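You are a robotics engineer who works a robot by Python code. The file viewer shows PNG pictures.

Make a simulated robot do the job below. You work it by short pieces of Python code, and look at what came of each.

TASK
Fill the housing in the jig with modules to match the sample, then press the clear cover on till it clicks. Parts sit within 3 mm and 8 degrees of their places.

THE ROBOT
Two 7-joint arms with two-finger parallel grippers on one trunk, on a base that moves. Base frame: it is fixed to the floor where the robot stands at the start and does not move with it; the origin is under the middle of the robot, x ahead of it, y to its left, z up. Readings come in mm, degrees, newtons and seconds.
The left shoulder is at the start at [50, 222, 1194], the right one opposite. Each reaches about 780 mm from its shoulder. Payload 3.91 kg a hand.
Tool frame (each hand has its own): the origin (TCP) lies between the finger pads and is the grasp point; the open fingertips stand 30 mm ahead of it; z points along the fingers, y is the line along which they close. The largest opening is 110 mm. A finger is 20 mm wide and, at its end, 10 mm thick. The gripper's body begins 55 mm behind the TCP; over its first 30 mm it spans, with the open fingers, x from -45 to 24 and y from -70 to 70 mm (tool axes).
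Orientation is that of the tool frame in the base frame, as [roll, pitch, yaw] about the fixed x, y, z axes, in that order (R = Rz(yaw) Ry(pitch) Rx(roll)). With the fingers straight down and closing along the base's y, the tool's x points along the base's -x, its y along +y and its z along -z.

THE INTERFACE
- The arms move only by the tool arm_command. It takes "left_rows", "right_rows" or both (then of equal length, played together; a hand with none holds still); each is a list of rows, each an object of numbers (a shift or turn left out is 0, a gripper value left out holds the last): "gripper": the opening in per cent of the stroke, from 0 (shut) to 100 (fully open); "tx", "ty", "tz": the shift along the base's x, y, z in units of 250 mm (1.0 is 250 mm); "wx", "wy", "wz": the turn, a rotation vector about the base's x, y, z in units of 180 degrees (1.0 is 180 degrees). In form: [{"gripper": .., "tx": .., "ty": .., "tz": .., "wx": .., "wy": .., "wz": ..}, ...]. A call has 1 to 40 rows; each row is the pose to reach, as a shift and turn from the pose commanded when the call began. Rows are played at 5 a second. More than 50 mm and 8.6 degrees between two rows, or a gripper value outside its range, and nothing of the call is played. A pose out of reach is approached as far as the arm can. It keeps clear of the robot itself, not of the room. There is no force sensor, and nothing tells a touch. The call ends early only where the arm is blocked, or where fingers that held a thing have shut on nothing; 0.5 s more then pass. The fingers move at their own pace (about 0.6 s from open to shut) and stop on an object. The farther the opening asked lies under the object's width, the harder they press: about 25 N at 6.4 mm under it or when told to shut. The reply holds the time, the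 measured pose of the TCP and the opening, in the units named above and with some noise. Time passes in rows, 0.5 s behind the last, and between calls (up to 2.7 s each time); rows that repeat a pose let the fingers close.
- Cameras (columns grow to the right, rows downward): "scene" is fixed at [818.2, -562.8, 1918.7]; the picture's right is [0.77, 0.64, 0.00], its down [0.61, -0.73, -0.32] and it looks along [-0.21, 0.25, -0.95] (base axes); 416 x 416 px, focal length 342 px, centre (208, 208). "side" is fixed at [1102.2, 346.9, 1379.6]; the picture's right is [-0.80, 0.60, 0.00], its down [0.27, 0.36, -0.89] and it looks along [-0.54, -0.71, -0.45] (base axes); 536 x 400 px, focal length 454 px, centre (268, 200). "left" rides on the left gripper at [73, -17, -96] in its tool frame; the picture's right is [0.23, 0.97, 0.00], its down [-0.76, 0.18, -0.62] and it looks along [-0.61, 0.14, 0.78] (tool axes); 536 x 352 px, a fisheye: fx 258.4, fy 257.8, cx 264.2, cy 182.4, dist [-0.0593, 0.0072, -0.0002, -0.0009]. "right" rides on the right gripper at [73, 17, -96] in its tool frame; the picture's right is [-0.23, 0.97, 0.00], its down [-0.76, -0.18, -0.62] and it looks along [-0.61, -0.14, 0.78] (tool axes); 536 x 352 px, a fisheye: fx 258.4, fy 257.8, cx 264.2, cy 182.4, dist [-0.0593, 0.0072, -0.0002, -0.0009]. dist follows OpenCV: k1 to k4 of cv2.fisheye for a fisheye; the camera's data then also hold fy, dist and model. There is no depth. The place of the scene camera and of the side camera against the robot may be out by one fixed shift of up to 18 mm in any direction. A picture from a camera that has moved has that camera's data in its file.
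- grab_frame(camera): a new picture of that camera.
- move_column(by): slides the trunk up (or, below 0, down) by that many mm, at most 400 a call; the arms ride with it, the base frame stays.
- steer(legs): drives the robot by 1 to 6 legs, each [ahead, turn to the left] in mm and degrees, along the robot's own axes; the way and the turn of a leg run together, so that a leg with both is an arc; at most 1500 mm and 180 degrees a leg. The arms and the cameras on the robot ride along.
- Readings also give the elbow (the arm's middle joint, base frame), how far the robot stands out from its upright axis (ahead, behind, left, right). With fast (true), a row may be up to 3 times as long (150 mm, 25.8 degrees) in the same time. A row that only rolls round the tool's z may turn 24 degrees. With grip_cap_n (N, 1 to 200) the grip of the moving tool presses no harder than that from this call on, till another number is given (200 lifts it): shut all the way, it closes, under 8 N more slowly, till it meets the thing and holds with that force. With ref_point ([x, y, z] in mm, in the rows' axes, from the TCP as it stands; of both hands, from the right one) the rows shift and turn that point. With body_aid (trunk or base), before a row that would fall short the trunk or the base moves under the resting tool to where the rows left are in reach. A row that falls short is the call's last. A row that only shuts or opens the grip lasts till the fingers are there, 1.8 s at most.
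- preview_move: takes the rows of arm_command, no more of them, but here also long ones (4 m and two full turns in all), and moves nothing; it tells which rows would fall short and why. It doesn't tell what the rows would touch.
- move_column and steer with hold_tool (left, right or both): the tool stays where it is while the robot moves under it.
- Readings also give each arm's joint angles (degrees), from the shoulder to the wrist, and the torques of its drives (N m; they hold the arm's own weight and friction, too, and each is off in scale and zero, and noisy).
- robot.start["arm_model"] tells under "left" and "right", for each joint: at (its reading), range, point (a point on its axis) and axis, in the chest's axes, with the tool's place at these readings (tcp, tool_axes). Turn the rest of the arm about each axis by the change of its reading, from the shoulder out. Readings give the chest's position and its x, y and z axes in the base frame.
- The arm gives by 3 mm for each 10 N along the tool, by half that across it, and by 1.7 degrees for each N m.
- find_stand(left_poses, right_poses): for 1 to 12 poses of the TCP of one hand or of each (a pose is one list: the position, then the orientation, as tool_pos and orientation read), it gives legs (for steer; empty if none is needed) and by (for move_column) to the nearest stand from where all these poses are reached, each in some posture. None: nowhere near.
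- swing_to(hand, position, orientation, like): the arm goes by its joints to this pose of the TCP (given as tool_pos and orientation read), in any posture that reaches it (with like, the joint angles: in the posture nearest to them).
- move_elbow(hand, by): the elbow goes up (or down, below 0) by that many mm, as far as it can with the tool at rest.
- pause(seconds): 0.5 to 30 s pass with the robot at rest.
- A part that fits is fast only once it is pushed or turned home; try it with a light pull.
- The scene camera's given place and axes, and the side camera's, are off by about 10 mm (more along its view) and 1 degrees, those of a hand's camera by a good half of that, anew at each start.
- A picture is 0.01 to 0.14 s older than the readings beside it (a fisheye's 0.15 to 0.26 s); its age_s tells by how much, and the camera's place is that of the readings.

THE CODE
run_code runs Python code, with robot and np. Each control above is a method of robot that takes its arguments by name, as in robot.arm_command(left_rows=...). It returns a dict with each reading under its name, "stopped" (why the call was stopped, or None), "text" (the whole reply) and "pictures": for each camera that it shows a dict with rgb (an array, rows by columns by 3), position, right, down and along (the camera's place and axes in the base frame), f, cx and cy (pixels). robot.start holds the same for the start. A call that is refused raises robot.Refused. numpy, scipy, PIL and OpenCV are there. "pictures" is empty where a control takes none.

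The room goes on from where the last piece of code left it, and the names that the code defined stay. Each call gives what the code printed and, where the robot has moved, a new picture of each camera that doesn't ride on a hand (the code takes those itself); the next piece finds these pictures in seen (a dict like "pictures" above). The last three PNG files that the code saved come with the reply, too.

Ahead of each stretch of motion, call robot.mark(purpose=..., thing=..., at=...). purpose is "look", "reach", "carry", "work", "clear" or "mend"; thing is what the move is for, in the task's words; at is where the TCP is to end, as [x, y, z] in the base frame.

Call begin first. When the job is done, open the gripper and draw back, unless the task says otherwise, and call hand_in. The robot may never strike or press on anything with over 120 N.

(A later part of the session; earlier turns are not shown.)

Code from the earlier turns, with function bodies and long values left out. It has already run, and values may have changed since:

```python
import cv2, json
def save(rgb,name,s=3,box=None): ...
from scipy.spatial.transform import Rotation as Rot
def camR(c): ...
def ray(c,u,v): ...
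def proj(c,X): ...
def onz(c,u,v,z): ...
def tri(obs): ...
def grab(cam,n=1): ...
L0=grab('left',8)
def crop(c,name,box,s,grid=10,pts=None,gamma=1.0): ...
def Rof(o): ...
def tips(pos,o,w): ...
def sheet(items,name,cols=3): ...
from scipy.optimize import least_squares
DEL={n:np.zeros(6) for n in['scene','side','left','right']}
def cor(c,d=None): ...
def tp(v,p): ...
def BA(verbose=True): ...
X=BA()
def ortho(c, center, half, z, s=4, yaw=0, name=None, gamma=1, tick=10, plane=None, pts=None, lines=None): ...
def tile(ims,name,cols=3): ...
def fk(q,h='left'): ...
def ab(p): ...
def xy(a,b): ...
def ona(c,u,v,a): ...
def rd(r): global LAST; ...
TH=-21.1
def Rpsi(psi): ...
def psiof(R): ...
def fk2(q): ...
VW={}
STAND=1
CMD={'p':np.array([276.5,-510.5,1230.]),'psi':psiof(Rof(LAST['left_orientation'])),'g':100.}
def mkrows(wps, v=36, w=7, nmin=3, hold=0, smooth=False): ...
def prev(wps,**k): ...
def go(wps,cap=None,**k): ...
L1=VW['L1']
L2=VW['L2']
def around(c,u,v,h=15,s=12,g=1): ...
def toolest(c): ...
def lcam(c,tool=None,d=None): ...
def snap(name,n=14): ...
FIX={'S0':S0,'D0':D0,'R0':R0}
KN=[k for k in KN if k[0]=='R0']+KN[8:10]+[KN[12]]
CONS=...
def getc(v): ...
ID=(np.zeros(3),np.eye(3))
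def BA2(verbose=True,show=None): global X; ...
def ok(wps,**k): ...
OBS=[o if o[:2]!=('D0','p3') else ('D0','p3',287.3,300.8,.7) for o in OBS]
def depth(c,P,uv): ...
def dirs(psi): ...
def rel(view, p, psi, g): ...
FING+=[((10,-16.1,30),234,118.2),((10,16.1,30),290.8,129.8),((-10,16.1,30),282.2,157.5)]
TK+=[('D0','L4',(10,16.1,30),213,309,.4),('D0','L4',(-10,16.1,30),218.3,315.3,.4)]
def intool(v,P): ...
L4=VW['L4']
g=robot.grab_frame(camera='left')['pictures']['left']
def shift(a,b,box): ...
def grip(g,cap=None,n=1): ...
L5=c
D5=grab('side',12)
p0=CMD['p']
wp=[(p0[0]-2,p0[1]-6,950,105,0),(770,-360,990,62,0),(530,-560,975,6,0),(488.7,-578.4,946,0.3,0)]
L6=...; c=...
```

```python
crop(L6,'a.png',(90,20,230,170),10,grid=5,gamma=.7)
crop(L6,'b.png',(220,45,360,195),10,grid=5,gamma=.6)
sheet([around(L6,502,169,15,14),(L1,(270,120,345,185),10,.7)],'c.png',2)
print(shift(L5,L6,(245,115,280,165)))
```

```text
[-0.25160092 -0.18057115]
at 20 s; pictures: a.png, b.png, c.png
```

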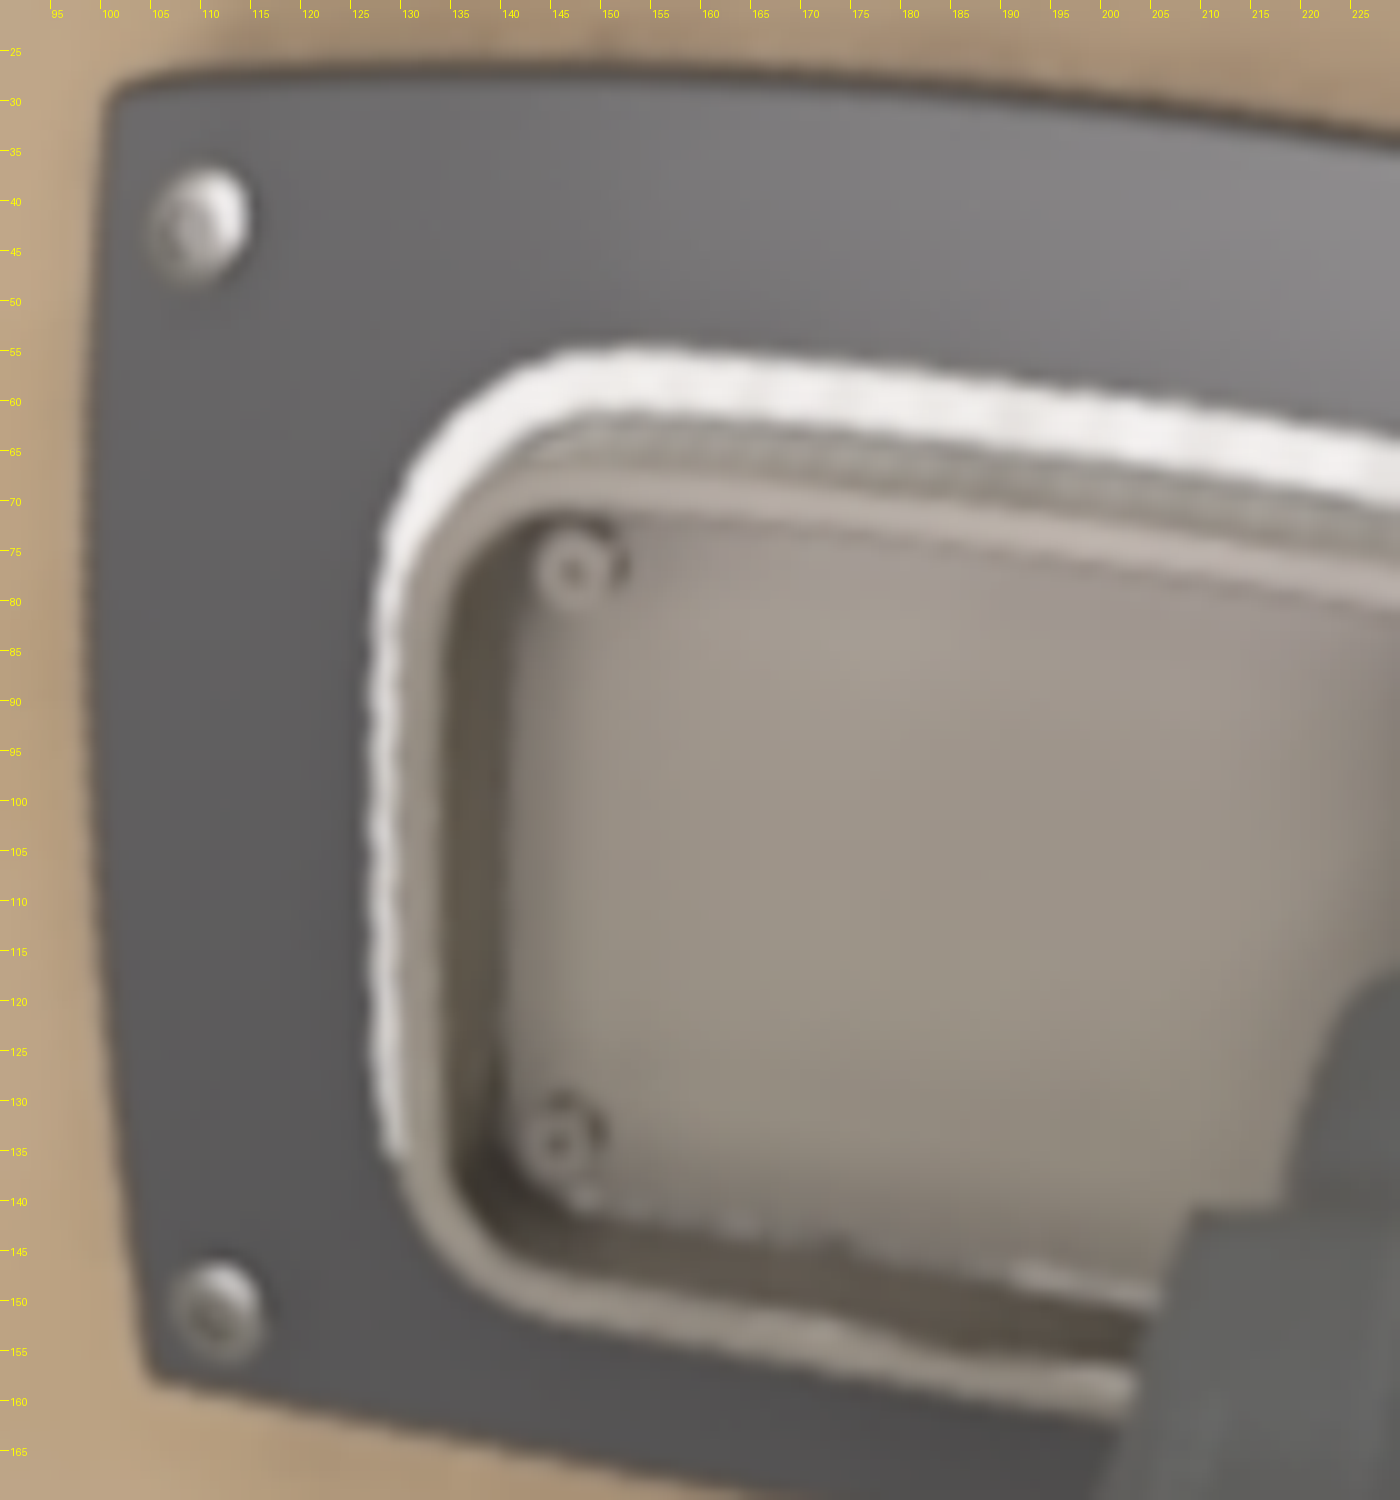

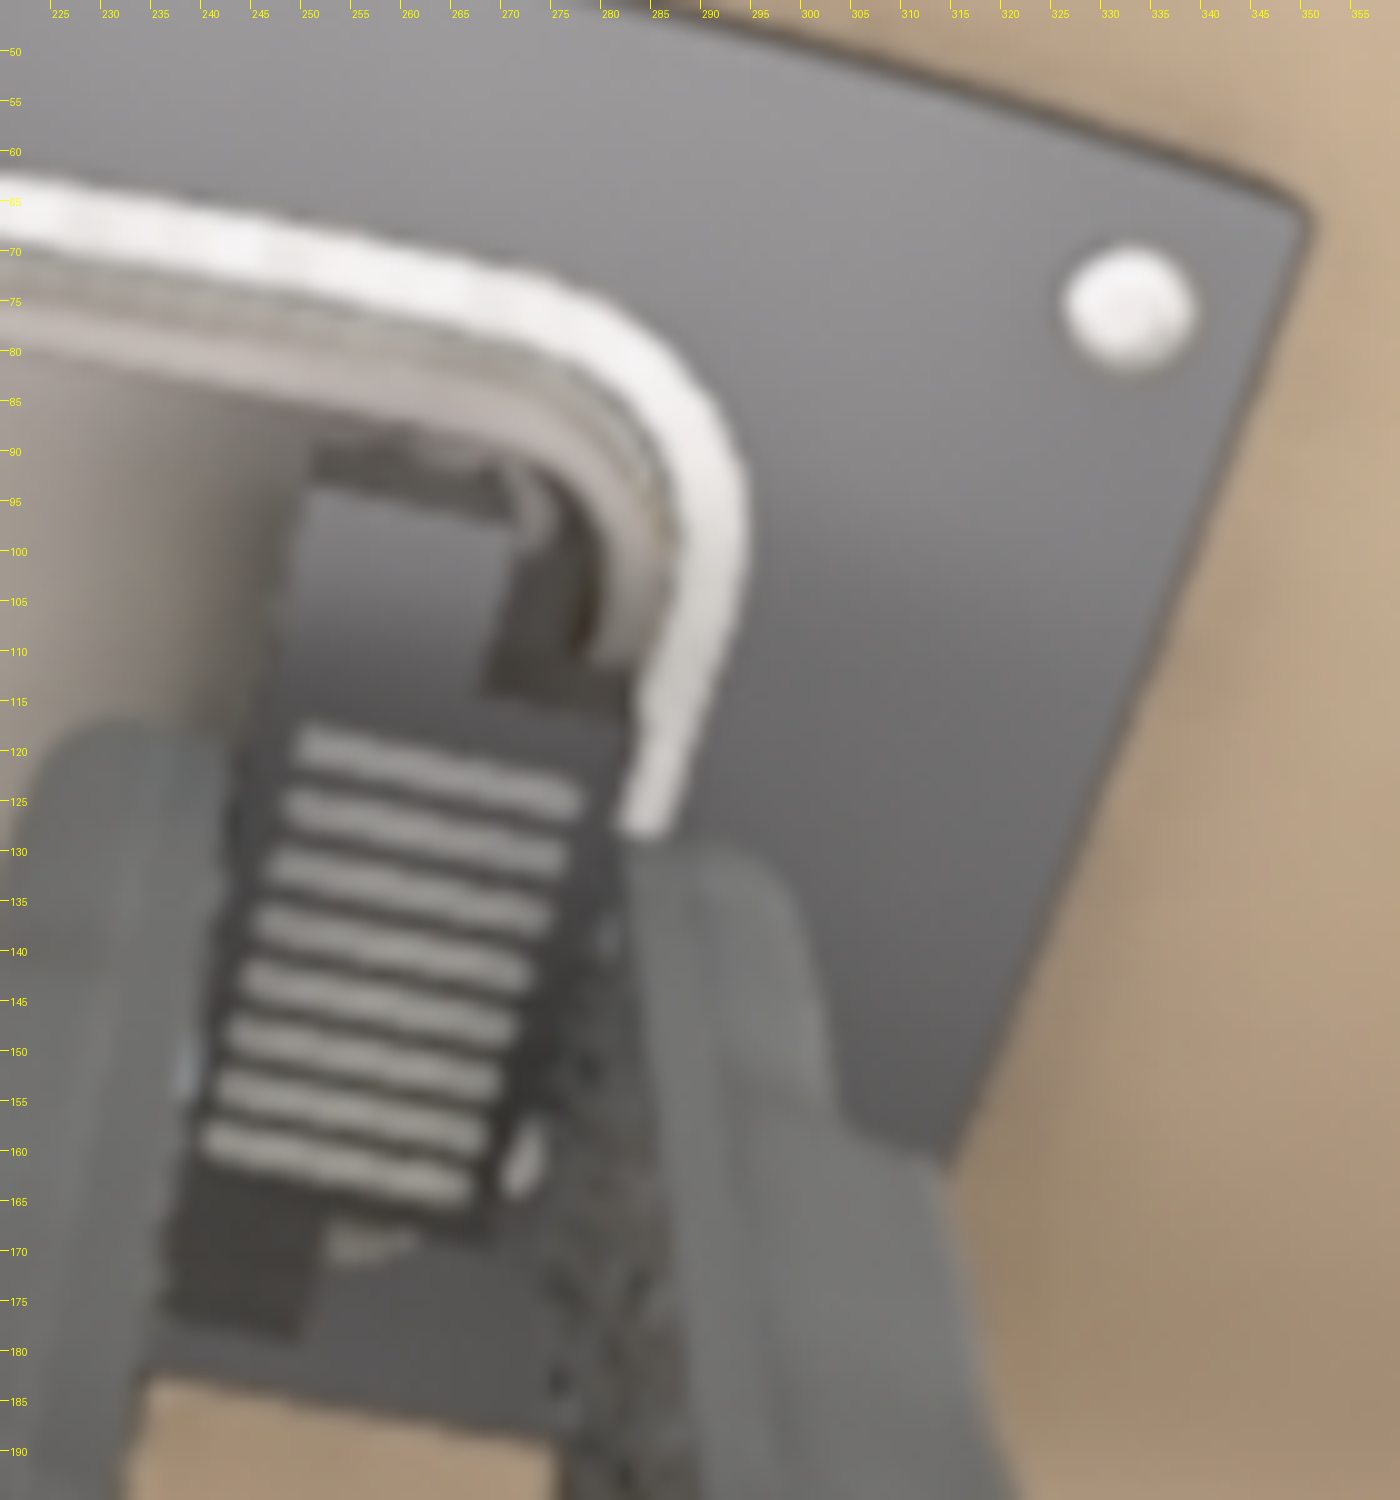

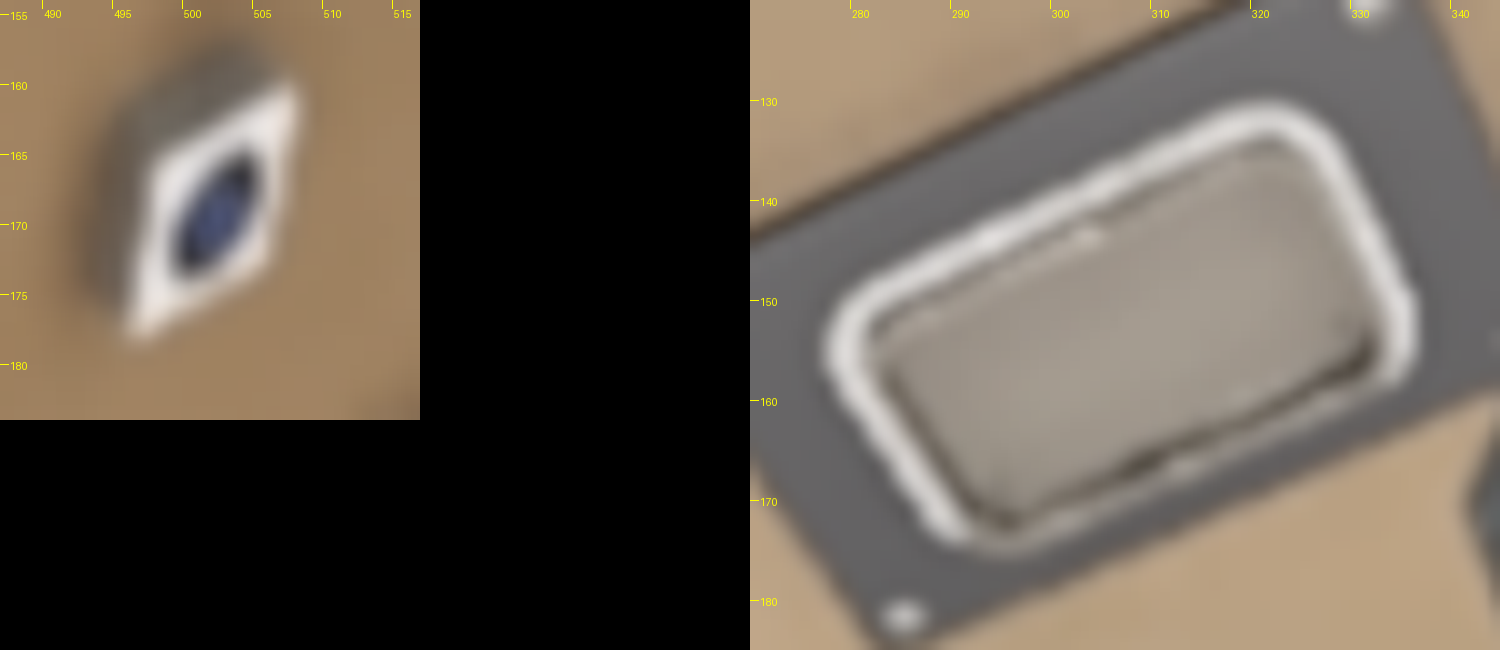

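```python
import inspect
STALE={'L2','L3','L4'}
for v in STALE: VW[v+'r']=dict(VW[v])
TK=[(a,b+'r' if b in STALE else b,p,u,v,s) for a,b,p,u,v,s in TK if not(b=='L3' and p[1]<0)]
def BA2(verbose=True,show=None):
    global X
    names=sorted({o[1] for o in OBS}); cams=list(DEL); vs=sorted({o[0] for o in OBS if o[0] in VW}|{t[1] for t in TK})
    X0=[tri([(getc(o[0]),o[2],o[3]) for o in OBS if o[1]==n])[0] for n in names];n0=24+6*len(vs)
    SG=np.array([[2,2,2.5,.15,.15,.5] if v in STALE else [.4,.4,.4,.07,.07,.07] for v in vs])
    def un(x):
        d={c:x[6*i:6*i+6] for i,c in enumerate(cams)}
        T={v:(VW[v]['tool0'][0]+x[24+6*i:27+6*i],Rot.from_rotvec(np.radians(x[27+6*i:30+6*i])).as_matrix()@VW[v]['tool0'][1]) for i,v in enumerate(vs)}
        return d,T,dict(zip(names,x[n0:].reshape(-1,3)))
    def f(x):
        d,T,Xd=un(x)
        C={k:cor(v,d[v['name']]) for k,v in FIX.items()};C.update({v:lcam(VW[v],T[v],d['left']) for v in vs});ct=lcam(L0,ID,d['left'])
        r=[(proj(C[v],Xd[n])-[u,w])/s for v,n,u,w,s in OBS]+[(proj(ct,p)-[u,w])/.6 for p,u,w in FING]+[(proj(C[v],T[l][0]+T[l][1]@p)-[u,w])/s for v,l,p,u,w,s in TK]+[(proj(C[v],p)-[u,w])/s for v,p,u,w,s in KN]
        for c in cams: r.append(d[c]/(np.array([12,12,15,1,1,1])*(1 if c in('scene','side') else .5)))
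        r.append((x[24:n0].reshape(-1,6)/SG).ravel())
        return np.concatenate(r+[k(Xd) for k in CONS])
    s=least_squares(f,np.concatenate([DEL[c] for c in cams]+[np.zeros(6*len(vs))]+X0),loss='soft_l1',f_scale=1.5)
    d,T,X=un(s.x);DEL.update(d)
    for v in vs: VW[v]['tool']=T[v]
    sd=np.sqrt(np.diag(np.linalg.inv(s.jac.T@s.jac)))
    if verbose:
        print('left',DEL['left'].round(2),'+-',sd[12:18].round(2))
        for i,n in enumerate(names):
            if show is None or n in show: print(n,X[n].round(1),sd[n0+3*i:n0+3*i+3].round(1))
        r=f(s.x);print('fing',(r[2*len(OBS):2*len(OBS)+2*len(FING)]*.6).round(1))
        print('big',[(o[0],o[1],r[2*i:2*i+2].round(1)) for i,o in enumerate(OBS+FING+TK) if np.abs(r[2*i:2*i+2]).max()>2])
        print({v:s.x[24+6*i:30+6*i].round(2).tolist() for i,v in enumerate(vs)})
OBS+=[('L6','sA',332.9,75.7,.3),('L6','sD',109.8,42.6,.4),('L6','sC',111.8,151.3,.4),('L6','cam',502.3,169.3,.3)]
BA2(show=['sA','sB','sC','sD','cam','k1','k6','bb','bt','c1'])
JC=np.mean([X[k] for k in('sA','sB','sC','sD')],0);d=X['sD']-X['sA']+X['sC']-X['sB'];JY=np.degrees(np.arctan2(d[1],d[0]))+90
print(JC,JY,np.linalg.norm(d)/2,np.linalg.norm(X['sC']-X['sD']))
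tile([ortho(lcam(L6),JC,(90,60),z,8,JY,gamma=.7,tick=5) for z in(887,898)],'a.png',1)
```

```text
left [ 2.65  4.1   0.51  0.35 -0.16  0.08] +- [0.26 0.29 0.43 0.1  0.09 0.07]
bb [ 997.6 -188.2  879.6] [0.8 1.2 1.1]
bt [ 997.6 -188.2  886.3] [0.7 1.2 1.1]
c1 [561.5  27.5 878.4] [1.  0.9 1. ]
cam [ 556.9 -308.7  888.4] [0.6 0.6 0.6]
k1 [ 865.8 -191.2  888. ] [0.6 0.9 0.8]
k6 [ 869.3 -136.6  888. ] [0.6 0.9 0.8]
sA [ 460.8 -527.3  889.8] [0.5 0.4 0.8]
sB [ 542.6 -559.1  889.8] [0.7 0.6 0.8]
sC [ 490.8 -697.1  889.8] [0.7 0.7 0.8]
sD [ 408.5 -665.3  889.8] [0.5 0.6 0.8]
fing [ 0.2 -0.2  0.7  0.4  0.4  0.1 -0.2  0.9  0.4 -0.1 -0.2 -0.4 -0.7  0.3 -0.1 -0.5  0.1 -0.3 -0.7  0.8]
big []
{'L0': [-0.11, -0.1, 0.1, -0.06, 0.0, -0.03], 'L1': [0.26, 0.35, -0.03, 0.01, -0.02, 0.15], 'L2': [-0.2, -1.87, 0.78, -0.06, -0.01, -0.23], 'L2r': [0.1, -0.02, -0.09, -0.0, -0.0, 0.0], 'L3': [0.83, -1.79, 0.97, -0.01, -0.01, -0.06], 'L3r': [-0.08, -0.12, 0.18, -0.0, 0.0, 0.0], 'L4': [0.81, 0.42, 3.13, 0.0, 0.0, -0.06], 'L4r': [-0.02, 0.13, -0.13, 0.0, -0.0, -0.0], 'L6': [-0.09, -0.14, -0.3, 0.03, -0.0, -0.03]}
[ 475.67347514 -612.18230614  889.82618363] -20.66462304106983 147.48274941862124 88.18368425157715
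at 20 s; pictures: a.png
```

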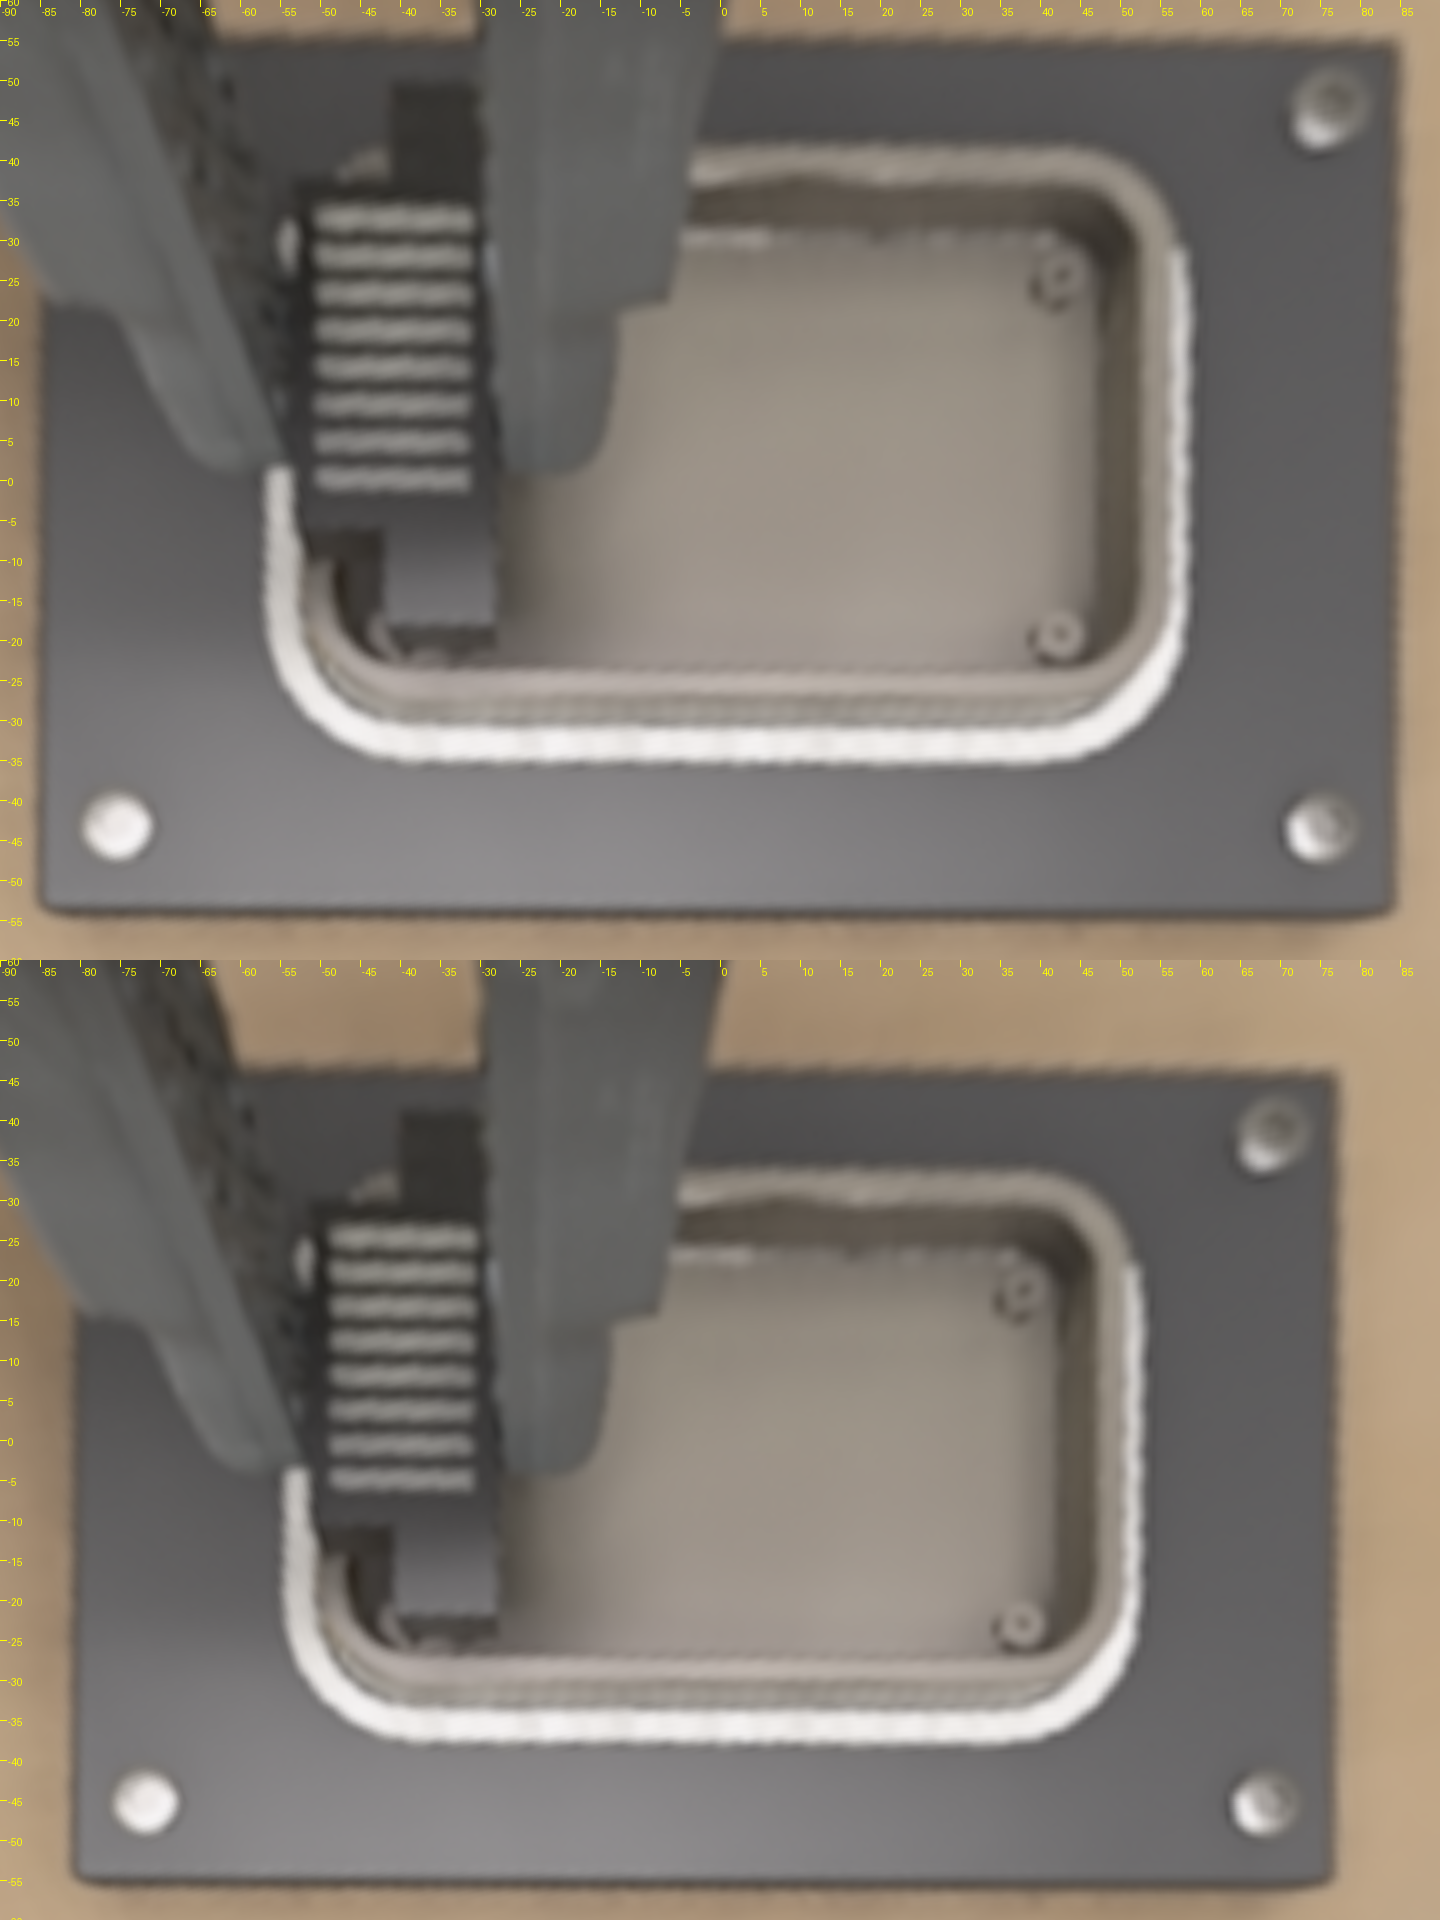

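```python
from scipy.ndimage import map_coordinates, gaussian_filter1d
def Jax():
    a=np.radians(JY);return np.array([np.sin(a),-np.cos(a),0]),np.array([np.cos(a),np.sin(a),0])
def J(u,v,z): r_,u_=Jax();return np.array([JC[0],JC[1],0])+u*r_+v*u_+[0,0,z]
def toJ(P):
    r_,u_=Jax();P=np.asarray(P,float);d=P-[JC[0],JC[1],0];return np.stack([d@r_,d@u_,P[...,2]],-1)
def prof(c,P0,P1,N,lo,hi,step=.05):
    ts=np.arange(lo,hi+1e-6,step);n=max(3,int(np.linalg.norm(P1-P0)*2))
    G=P0+np.linspace(0,1,n)[:,None,None]*(P1-P0)+ts[None,:,None]*N
    uv=proj(c,G)-.5
    if '_sp' not in c or c['_sp'][0] is not c['rgb']: pass
    return ts,np.stack([map_coordinates(c['rgb'][...,k],[uv[...,1],uv[...,0]],order=1,mode='nearest').mean(0) for k in range(3)],-1)
def peaks(ts,I,thr=4):
    g=gaussian_filter1d(I,.25/(ts[1]-ts[0]),axis=0,order=1,mode='nearest')/(ts[1]-ts[0]);m=np.linalg.norm(g,axis=1)/1.732
    return [(round(float(ts[i]),2),int(m[i]*np.sign(g[i].sum()))) for i in range(1,len(ts)-1) if m[i]>m[i-1] and m[i]>=m[i+1] and m[i]>thr]
def eu(c,v0,v1,z,lo,hi,thr=4): return peaks(*prof(c,J(0,v0,z),J(0,v1,z),Jax()[0],lo,hi),thr)
def ev(c,u0,u1,z,lo,hi,thr=4): return peaks(*prof(c,J(u0,0,z),J(u1,0,z),Jax()[1],lo,hi),thr)
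C=lcam(L6);print('camera in jig frame',toJ(C['position']))
zp=888.5;zr=900.5
for u0,u1 in[(-75,-55),(-30,0),(10,40),(50,75)]: print('plate near',u0,ev(C,u0,u1,zp,-58,-50))
for u0,u1 in[(-82,-68),(-45,-33),(5,35),(50,75)]: print('plate far',u0,ev(C,u0,u1,zp,50,58))
for v0,v1 in[(-48,-25),(-20,5),(15,45)]: print('plate L/R',v0,eu(C,v0,v1,zp,-88,-80),eu(C,v0,v1,zp,80,88))
for u0,u1 in[(-36,-24),(-20,0),(0,18),(18,33)]: print('near',u0,ev(C,u0,u1,zr,-41,-24))
for u0,u1 in[(-5,0),(3,10),(14,22),(24,34)]: print('far',u0,ev(C,u0,u1,zr,18,36))
for v0,v1 in[(-17,-6),(-6,6),(6,15)]: print('right',v0,eu(C,v0,v1,zr,37,56))
print('left',eu(C,-17.5,-15.5,zr,-58,-42))
# the sample, same way
rt=X['p2']-X['p1']+X['q2']-X['q1'];rt[2]=0;rt/=np.linalg.norm(rt)
up=(X['p1']+X['p2']-X['q1']-X['q2'])/2;up-=rt*(up@rt);up/=np.linalg.norm(up);nn=np.cross(rt,up);so=(X['p1']+X['p2']+X['q1']+X['q2'])/4;hs=(X['slens']-so)@nn;o=so+nn*hs+up*12;print(hs)
C2=lcam(L2)
for v0,v1 in[(-16,-15),(-3,6),(15.5,17)]:print('sample u',peaks(*prof(C2,o+up*v0,o+up*v1,rt,-54,54),8))
for u0,u1 in[(-33,-28),(-24,-22.5),(9,11.5),(17,18),(38,43)]:print('sample v',peaks(*prof(C2,o+rt*u0,o+rt*u1,up,-35,35),8))
```

```text
camera in jig frame [ -24.766869    -71.64890473 1043.30963212]
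plate near -75 [(-55.1, -38), (-53.4, 34)]
plate near -30 [(-55.25, -39), (-53.6, 38)]
plate near 10 [(-55.4, -36), (-53.65, 27)]
plate near 50 [(-55.5, -31), (-53.75, 15)]
plate far -82 []
plate far -45 [(54.55, 21)]
plate far 5 [(54.2, 23)]
plate far 50 [(54.15, 27)]
plate L/R -48 [(-85.0, -30), (-83.45, 12)] [(83.85, 31)]
plate L/R -20 [(-84.75, -22), (-83.1, 5)] [(84.05, 31)]
plate L/R 15 [(-84.6, -5)] [(84.1, 30)]
near -36 [(-38.15, 91), (-34.5, -70), (-31.0, 13), (-27.95, -47), (-25.75, -10)]
near -20 [(-38.2, 89), (-34.55, -71), (-32.1, -8), (-30.5, 28), (-28.25, -29)]
near 0 [(-38.3, 90), (-34.6, -72), (-32.1, -9), (-30.55, 31), (-28.4, -24), (-26.95, 4)]
near 18 [(-38.4, 91), (-34.7, -71), (-32.2, -8), (-30.6, 22), (-28.4, -24), (-26.95, 4)]
far -5 [(20.4, 13), (22.5, -32), (27.65, 36), (31.7, -23)]
far 3 [(22.35, -17), (28.75, 24), (31.95, -27)]
far 14 [(21.95, -10), (27.65, 29), (31.75, -28)]
far 24 [(22.25, -14), (27.75, 24), (31.65, -27)]
right -17 [(37.45, -5), (40.7, -19), (46.05, 32), (49.2, 48), (51.35, -78)]
right -6 [(37.5, -4), (40.6, -18), (46.0, 30), (49.3, 42), (51.45, -75)]
right 6 [(40.65, -18), (46.1, 32), (49.4, 43), (51.55, -70)]
left [(-53.9, 64), (-50.2, -56), (-46.45, -27), (-44.65, 6)]
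12.602130030224034
sample u [(-49.8, -49), (-47.05, -30), (-24.25, 31), (-17.95, 12), (-3.3, 14), (1.5, -9), (9.6, -8), (16.55, 64), (20.15, -82), (23.1, 18), (29.95, -16), (32.9, 94), (36.3, -53), (45.7, -37), (47.3, 19), (49.8, 55)]
sample u [(-49.75, -41), (-46.75, -32), (-43.05, 27), (-27.85, -32), (-24.0, 30), (15.7, -23), (19.7, 41), (33.45, -38), (37.15, 42), (45.75, -35), (47.25, 20), (49.9, 48)]
sample u [(-49.6, -41), (-46.8, -30), (-44.85, 12), (-25.4, -13), (-23.7, 24), (-20.85, 46), (-5.85, -52), (-1.65, -15), (8.25, 15), (13.0, -8), (21.95, 9), (25.55, 16), (35.45, -22), (37.15, 35), (45.7, -31), (47.4, 28), (50.15, 40)]
sample v [(-34.65, 10), (-31.15, -39), (-27.75, -30), (-14.0, 42), (-11.75, -36), (-10.0, 40), (-8.05, -38), (-6.3, 41), (-4.35, -41), (-2.55, 43), (-0.7, -43), (1.05, 43), (3.1, -44), (4.85, 46), (6.75, -46), (8.5, 47), (10.5, -46), (12.25, 48), (14.35, -54), (28.55, 33), (31.95, 28)]
sample v [(-34.65, 10), (-31.1, -46), (-28.05, -21), (-26.4, 17), (8.0, -25), (9.6, 14), (28.4, 35), (31.85, 23)]
sample v [(-34.7, 9), (-31.35, -48), (-28.15, -23), (-26.65, 22), (-14.65, 11), (-11.85, -11), (8.0, -30), (9.35, 17), (28.45, 46), (31.65, 14)]
sample v [(-34.7, 9), (-31.3, -47), (-26.85, 57), (-19.8, -8), (-7.05, -53), (16.25, -15), (23.0, 14), (27.0, -10), (28.55, 42), (30.3, -10), (32.0, 19)]
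sample v [(-30.8, -53), (-23.6, -8), (-17.85, 38), (12.9, 8), (14.95, -8), (17.55, -42), (19.25, 24), (24.35, -14), (27.7, 35), (31.4, 18)]
at 20 s; pictures: none, as the robot has not moved
```

```python
JC=J(-.25,-.25,0);JY-=0.2;ZR=900.5
def tcam(c): return lcam(c,ID)
ex=np.array([1.,0,0]);ey=np.array([0,1.,0])
def tx(c,y0,y1,z,lo,hi,thr=4): return peaks(*prof(tcam(c),np.array([0,y0,z]),np.array([0,y1,z]),ex,lo,hi),thr)
def ty(c,x0,x1,z,lo,hi,thr=4): return peaks(*prof(tcam(c),np.array([x0,0,z]),np.array([x1,0,z]),ey,lo,hi),thr)
print('camera in tool',tcam(L5)['position'])
for c in(L5,L6):
    zt=26.2
    print('near end',tx(c,-8.5,-6,zt,22,33,2),'far end',tx(c,-6,-1,zt,-33,-24,2),'step',tx(c,3,8,zt,13,23,2),tx(c,3,8,zt,-23,-17.5,2))
    print('sides',ty(c,19,25,zt,-14,4,2),ty(c,12.5,15.5,zt,8.5,14,2),ty(c,-27,-21,zt,-4,4,2),'grille',ty(c,-15,-2,zt,-10,10),ty(c,-2,12,zt,-10,10))
    print('slots',tx(c,-6,6,zt,-18,15,8))
print(toJ(L6['tool'][0]),psiof(L6['tool'][1]),JY-TH)
```

```text
camera in tool [ 70.17481365 -13.61430797 -98.15283302]
near end [(26.95, -25), (29.55, 35), (32.55, 5)] far end [(-27.25, -18)] step [(13.55, -82), (15.45, 2), (17.5, -23), (20.7, 31)] [(-18.05, -10)]
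sides [(-12.6, -6), (-9.85, 10), (0.65, -12)] [(8.7, -4), (10.5, 6), (12.75, 4)] [(0.85, 15)] grille [(-9.5, -5), (-7.65, 60), (7.8, -54), (9.6, -4)] [(-7.55, 54), (7.8, -49), (9.7, -5)]
slots [(-14.6, 83), (-12.35, -84), (-10.7, 81), (-8.65, -85), (-7.05, 78), (-4.95, -82), (-3.3, 77), (-1.25, -80), (0.4, 81), (2.45, -82), (4.1, 88), (6.15, -89), (7.8, 90), (9.85, -91), (11.5, 94), (13.6, -94)]
near end [(22.6, 4), (25.25, 3), (27.1, -32), (30.15, 14), (31.6, 56)] far end [(-31.95, -26), (-27.1, -9)] step [(13.55, -36), (15.45, 2), (17.6, -10), (20.85, 7)] [(-19.65, 5), (-17.85, -11)]
sides [(-13.4, -6), (-10.1, 14), (0.85, -25)] [(10.2, 85), (12.65, -76)] [(0.55, 9)] grille [(-9.15, -24), (-7.55, 26), (7.8, -29), (9.65, 17)] [(-9.7, -9), (-7.45, 23), (7.75, -23)]
slots [(-17.3, -9), (-14.55, 44), (-12.35, -43), (-10.65, 43), (-8.6, -42), (-6.95, 42), (-4.95, -42), (-3.3, 43), (-1.2, -43), (0.45, 43), (2.5, -43), (4.15, 43), (6.15, -42), (7.85, 43), (9.85, -41), (11.55, 44), (13.55, -43)]
[-37.31262593  -1.64646269 944.83949253] 0.11411331583170181 0.2353769589301713
at 20 s; pictures: none, as the robot has not moved
```

```python
def aim(view,pt,u,v,z,psi,g=0):
    # bring tool point pt to jig coords (u,v,z)
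    p,R=VW[view]['tool'];R2=Rot.from_euler('z',psi-psiof(R),degrees=True).as_matrix()@R
    return rel(view,J(u,v,z)-R2@np.array(pt,float),psi,g)
def where(view,pt): p,R=VW[view]['tool'];return toJ(p+np.array(pt,float)@R.T).round(2)
JP=JY-TH
spk_b=(-.05,.1,34.2)
r=go([aim('L6',spk_b,-35.1,0,ZR+1.5,JP)],v=6,hold=2);c=snap('L7');L7=c;C=lcam(c)
print(where('L7',spk_b))
print('near',ev(C,-20,0,ZR,-41,-24),ev(C,18,33,ZR,-41,-24));print('far',ev(C,14,34,ZR,24,36));print('right',eu(C,-15,10,ZR,43,56));print('left',eu(C,-19,-17.5,ZR,-58,-42))
ortho(C,JC,(65,45),ZR,12,JY,'a.png',gamma=.6,tick=5)
```

```text
cmd [ 489.5 -581.   937.4    0.4    0. ]
t 20.9 stopped None pos [488.7, -580.0, 937.8] ori [-179.7, -0.2, 159.0] w 20.2 
 q [91.5, 27.2, -104.8, 84.8, -87.2, 75.7, -79.0] elbow [619.5, -332.5, 1199.4] chest [173.9, -183.8, 1195.3] base [174.5, -182.9, -64.5] 
 tq [13.75, 0.06, 6.4, -0.24, 0.17, -0.01, -0.13]
L7 tool [ 488.5  -580.28  938.24] psi 0.19 z-axis [-0.0049 -0.0038 -1.    ]
[-34.05   0.81 904.04]
near [(-37.5, 90), (-33.85, -71), (-31.25, -10), (-29.75, 27), (-27.55, -29)] [(-37.55, 94), (-33.85, -69), (-32.45, 4), (-31.2, -11), (-29.7, 20), (-27.55, -24), (-26.15, 5)]
far [(29.05, 24), (32.85, -27)]
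right [(46.95, 31), (50.1, 49), (52.15, -78)]
left [(-53.35, 74), (-49.75, -49), (-46.5, -45), (-44.1, 12)]
at 21 s; pictures: scene, side, a.png
```

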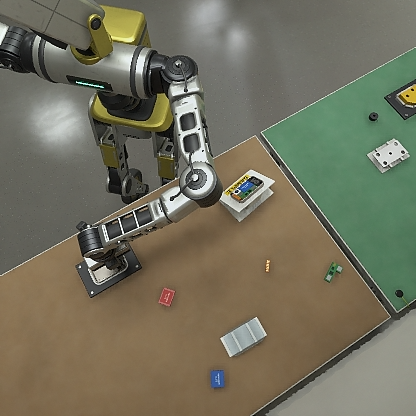

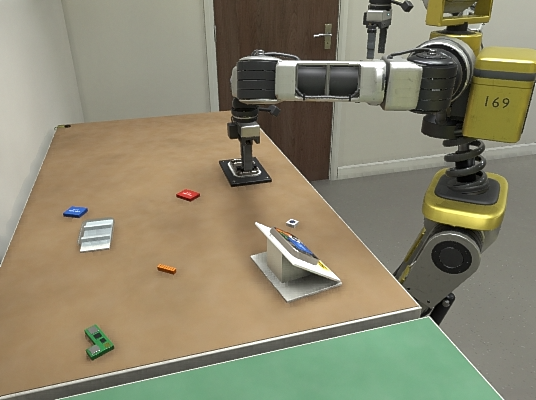

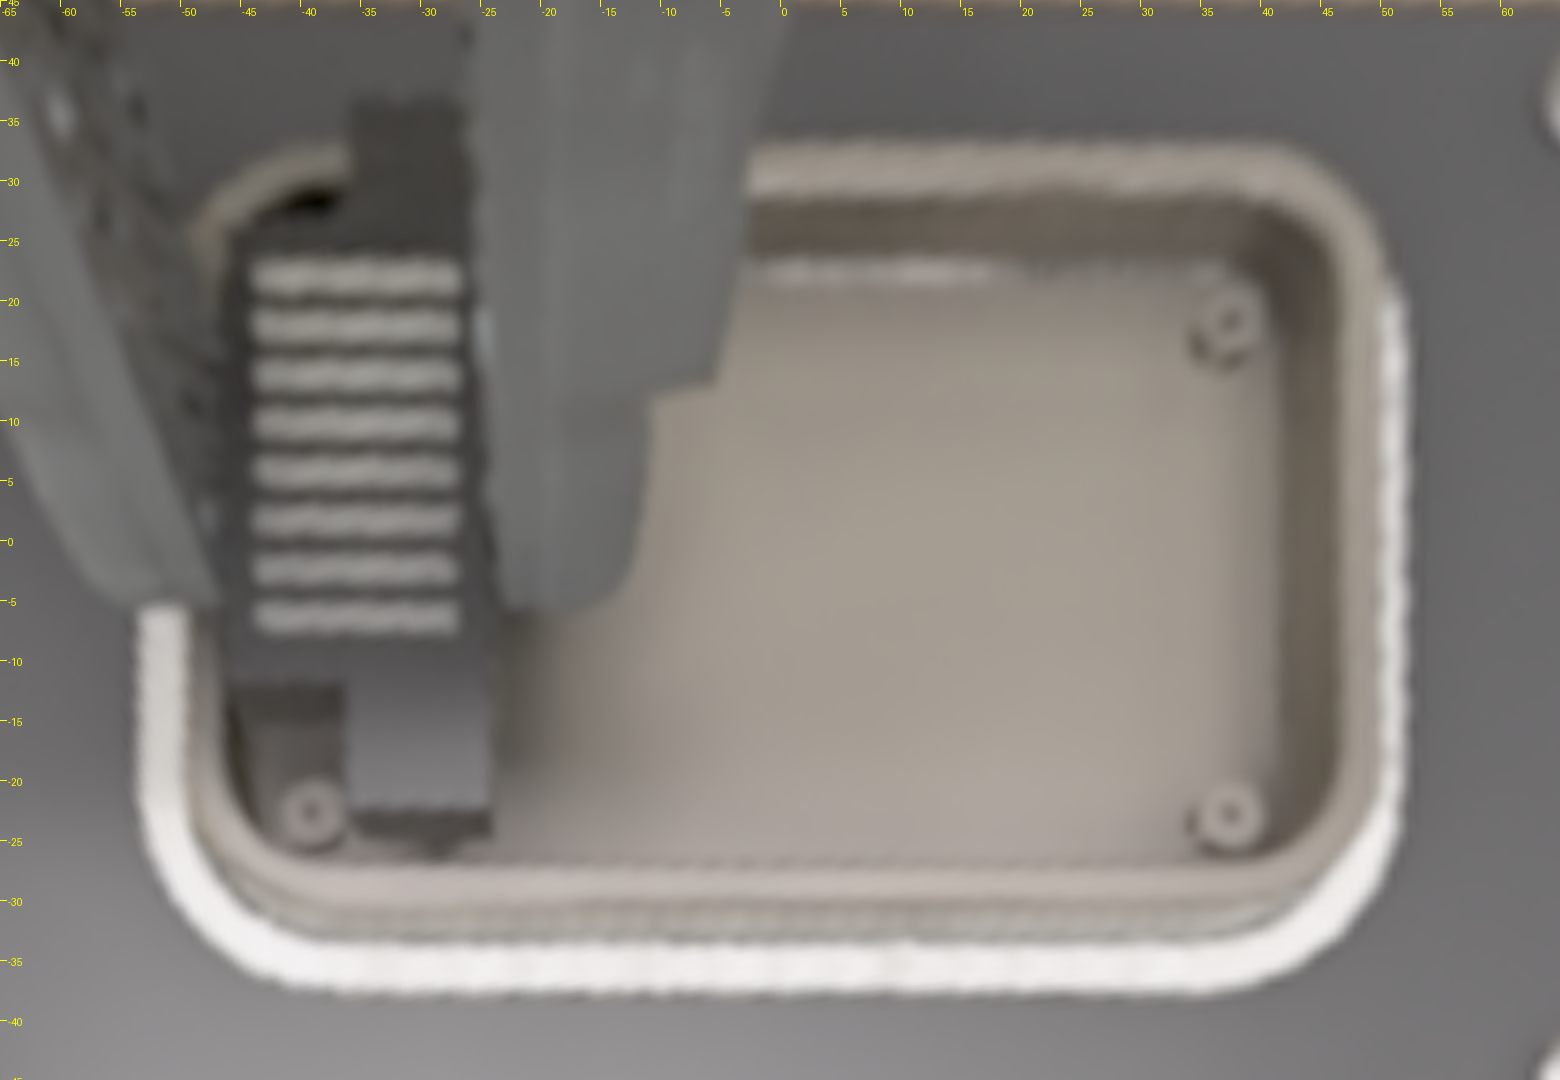

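```python
JM=dict(pu=84.4,pv=54.5,pz=888.5,tz=879.3,nu=53.9,nv=35.6,nz=891.5,nz2=890.)
def handmask(c,boxes=()):
    m=np.zeros(c['rgb'].shape[:2],np.uint8);ct=tcam(c);w=c['rd']['left_width']/2
    B=[((-11,11),(s*(w-1),s*(w+13)),(8,31)) for s in(-1,1)]+[((-15,15),(s*(w-1),s*(w+20)),(z,z+15)) for s in(-1,1) for z in(-60,-45,-30,-15,-3)]+[((-45,26),(y,y+20),(-80,-53)) for y in range(-80,80,20)]+list(boxes)
    for b in B:
        P=proj(ct,np.array([[x,y,z] for x in b[0] for y in b[1] for z in b[2]],float));cv2.fillConvexPoly(m,cv2.convexHull(P.round().astype(np.int32)),1)
    yy,xx=np.mgrid[:m.shape[0],:m.shape[1]];m[np.hypot(xx-264.2,yy-182.4)>262]=1;m[:1]=1
    return cv2.dilate(m,np.ones((7,7),np.uint8))
def edgepts(C,mask,P,T,N,wts,sign,rng=2.0,thr=6):
    # P points on a model edge, T tangent, N outward normal; returns index and measured pixel
    out=[];I=C['rgb']@np.array(wts,float)
    for i,p in enumerate(P):
        q=proj(C,p);t=proj(C,p+T*.5)-q;t/=np.linalg.norm(t);n=np.array([-t[1],t[0]]);n*=np.sign((proj(C,p+N*.5)-q)@n)
        if not(4<q[0]<I.shape[1]-4 and 4<q[1]<I.shape[0]-4) or (mask is not None and mask[int(q[1]),int(q[0])]):continue
        s=np.arange(-rng-1.5,rng+1.51,.1);G=q+s[None,:,None]*n+np.arange(-2,2.1,.5)[:,None,None]*t-.5
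        g=sign*gaussian_filter1d(map_coordinates(I,[G[...,1],G[...,0]],order=1).mean(0),5,order=1,mode='nearest')*10
        g=g[15:-15];k=np.argmax(g)
        if 0<k<len(g)-1 and g[k]>thr: out.append((i,q+s[15+k]*n))
    return out
def jedge(M,kind,side,facing,ts):
    hu,hv=M[kind+'u'],M[kind+'v'];z={'p':('pz','tz'),'n':('nz','nz2')}[kind][int(facing)];r_,u_=Jax()
    N,T,h=[(r_,u_,hu),(-r_,u_,hu),(u_,r_,hv),(-u_,r_,hv)][side]
    return J(0,0,M[z])+N*h+np.asarray(ts)[:,None]*T,T,N
def jmeasure(v,rng):
    c=VW[v];C=lcam(c);mask=handmask(c,c.get('boxes',()));cj=toJ(C['position']);E=[]
    for kind in'pn':
        for side in range(4):
            h=JM[kind+'uuvv'[side]];L=JM[kind+'vvuu'[side]]-(5 if kind=='p' else 18);d=[cj[0],-cj[0],cj[1],-cj[1]][side]-h
            facing=d>0
            if kind=='n' and -d/(cj[2]-890)>.25:continue
            ts=np.arange(-L,L+.1,3);P,T,N=jedge(JM,kind,side,facing,ts)
            m=edgepts(C,mask,P,T,N,(1,0,-1) if kind=='p' else (.33,.34,.33),1 if kind=='p' else -1,rng,6 if kind=='p' else 20)
            if len(m)>1:E.append((kind,side,facing,ts[[i for i,_ in m]],np.array([q for _,q in m])))
    return E
def jres(C,E,M):
    r=[]
    for kind,side,facing,ts,Q in E:
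        P,T,N=jedge(M,kind,side,facing,ts);q=proj(C,P);t=proj(C,P+T*.5)-q;t/=np.linalg.norm(t,axis=1)[:,None];n=np.c_[-t[:,1],t[:,0]];n*=np.sign(((proj(C,P+N*.5)-q)*n).sum(1))[:,None]
        r.append(((Q-q)*n).sum(1))
    return r
def dtool(v,x): return (VW[v]['tool0'][0]+x[:3],Rot.from_rotvec(np.radians(x[3:6])).as_matrix()@VW[v]['tool0'][1])
def jfit(vs,free=(),verbose=True):
    x=np.r_[np.zeros(6*len(vs)),[JM[k] for k in free]];m0=x[6*len(vs):].copy()
    for v in vs:VW[v]['tool']=VW[v]['tool0']
    for rng in(4,2,1.5):
        Es=[jmeasure(v,rng) for v in vs]
        def f(x):
            M={**JM,**dict(zip(free,x[6*len(vs):]))}
            return np.concatenate([np.concatenate(jres(lcam(VW[v],dtool(v,x[6*i:])),Es[i],M))/.35 for i,v in enumerate(vs)]+[(x[:6*len(vs)].reshape(-1,6)/[1,1,1,.07,.07,.15]).ravel(),(x[6*len(vs):]-m0)/1.5])
        x=least_squares(f,x,loss='soft_l1').x
        JM.update(zip(free,x[6*len(vs):]))
        for i,v in enumerate(vs):VW[v]['tool']=dtool(v,x[6*i:])
    if verbose:
        for i,v in enumerate(vs):
            print(v,'corr',x[6*i:6*i+6].round(2),'tool in jig',toJ(VW[v]['tool'][0]).round(2),'psi-jig',round(psiof(VW[v]['tool'][1])-JP,2))
            print('   ',[(e[0]+str(e[1])+'af'[int(e[2])],len(r),round(float(np.median(r)),2),round(float(r.std()),2)) for e,r in zip(Es[i],jres(lcam(VW[v]),Es[i],JM))])
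        if free:print({k:round(float(x),2) for k,x in JM.items()})
L6['boxes']=L7['boxes']=[((-28,28),(-11,11),(25,35))]
jfit(['L6','L7'],('pu','pv','nu','nv'))
def rimchk(v,uu=(5,30),vv=(-15,10),vl=(-19,-17.5)):
    C=lcam(VW[v]);print('near',ev(C,*uu,ZR,-33,-24),'\nfar',ev(C,*uu,ZR,24,34),'\nright',eu(C,*vv,ZR,43,52),'\nleft',eu(C,*vl,ZR,-52,-42))
for v in('L6','L7'):rimchk(v);print(where(v,spk_b))
tile([ortho(lcam(L7),J(u,v,0),8,894.5,25,JY,gamma=.7,tick=1) for u,v in[(-40,-21),(40,-21),(40,21)]]+[ortho(lcam(L7),J(u,v,0),8,889.5,25,JY,gamma=.7,tick=1) for u,v in[(-74,-44),(74,-44),(74,44)]],'a.png')
```

```text
L6 corr [-0.51 -0.04 -0.16 -0.    0.01 -0.  ] tool in jig [-37.26  -2.08 944.98] psi-jig -0.09
    [('p0a', 33, 0.0, 0.06), ('p1a', 18, 0.0, 0.06), ('p2a', 20, -0.0, 0.06), ('p3f', 53, -0.0, 0.05), ('n3f', 25, -0.0, 0.07)]
L7 corr [-0.61  0.35 -0.48  0.01  0.06  0.  ] tool in jig [-34.24   0.18 937.76] psi-jig -0.04
    [('p0a', 33, 0.0, 0.08), ('p1a', 19, -0.0, 0.08), ('p2a', 25, -0.0, 0.05), ('p3f', 53, -0.0, 0.06), ('n1a', 4, -0.02, 0.04), ('n3f', 25, -0.0, 0.07)]
{'pu': 84.27, 'pv': 54.23, 'pz': 888.5, 'tz': 879.3, 'nu': 55.43, 'nv': 35.92, 'nz': 891.5, 'nz2': 890.0}
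near [(-32.2, -9), (-30.6, 27), (-28.5, -23), (-27.05, 5)] 
far [(27.9, 23), (31.8, -27)] 
right [(46.45, 30), (49.7, 44), (51.6, -67)] 
left [(-50.0, -56), (-46.1, -35), (-44.3, 8)]
[-37.2   -2.16 910.78]
near [(-32.05, -11), (-30.6, 25), (-28.45, -24), (-27.1, 6)] 
far [(27.85, 26), (31.8, -27)] 
right [(46.6, 31), (49.75, 48), (51.55, -70)] 
left [(-49.7, -52), (-46.55, -42), (-44.35, 12)]
[-34.15   0.09 903.56]
at 21 s; pictures: a.png
```

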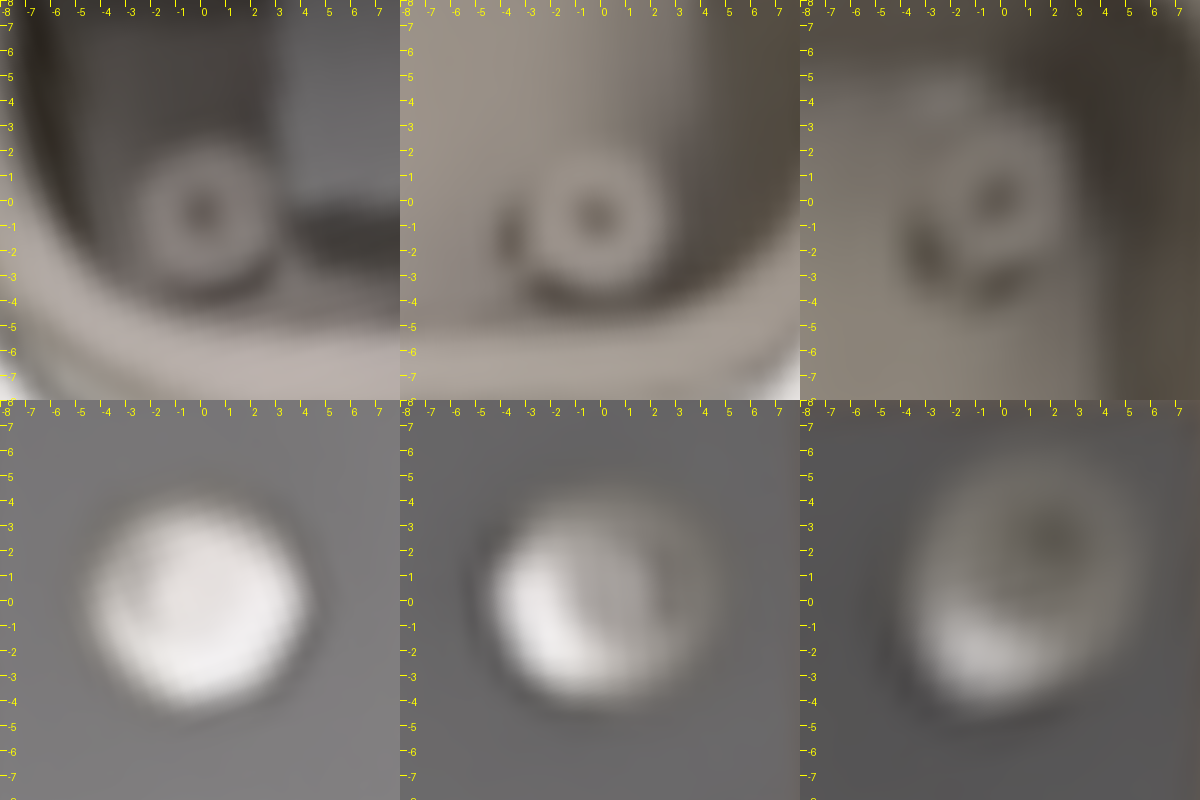

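```python
def jsnap(name,boxes=()):
    c=snap(name);c['boxes']=list(boxes);jfit([name]);print('   actual-cmd',(c['tool'][0]-CMD['p']).round(2));return c
SB=L6['boxes']
r=go([aim('L7',spk_b,-35.4,0,ZR-3.2,JP)],v=3,hold=2);c=jsnap('L8',SB);print(where('L8',spk_b));print('slip',shift(L7,c,(245,115,280,165)))
ortho(lcam(c),JC,(65,45),ZR,12,JY,'a.png',gamma=.6,tick=5)
```

```text
cmd [ 489.9 -579.8  931.1    0.5    0. ]
t 22.4 stopped None pos [488.8, -580.2, 932.9] ori [-179.6, -0.2, 159.0] w 20.1 
 q [90.9, 27.4, -105.1, 84.8, -87.7, 75.1, -79.1] elbow [622.6, -331.6, 1194.1] chest [173.6, -183.8, 1195.3] base [174.5, -182.9, -64.5] 
 tq [12.87, 1.13, 5.05, -0.3, 0.08, 0.31, -0.1]
L8 tool [ 489.77 -579.38  932.93] psi 0.16 z-axis [-0.0048 -0.0044 -1.    ]
L8 corr [-1.08  0.3  -0.47 -0.02  0.05  0.  ] tool in jig [-35.31   0.62 932.46] psi-jig -0.08
    [('p0a', 33, -0.0, 0.08), ('p1a', 19, -0.0, 0.05), ('p2a', 25, -0.01, 0.09), ('p3f', 53, 0.0, 0.07), ('n1a', 4, -0.09, 0.04), ('n3f', 25, 0.0, 0.08)]
   actual-cmd [-1.22  0.76  1.37]
[-35.19   0.54 898.26]
slip [-0.02219395 -0.00578016]
at 22 s; pictures: scene, side, a.png
```

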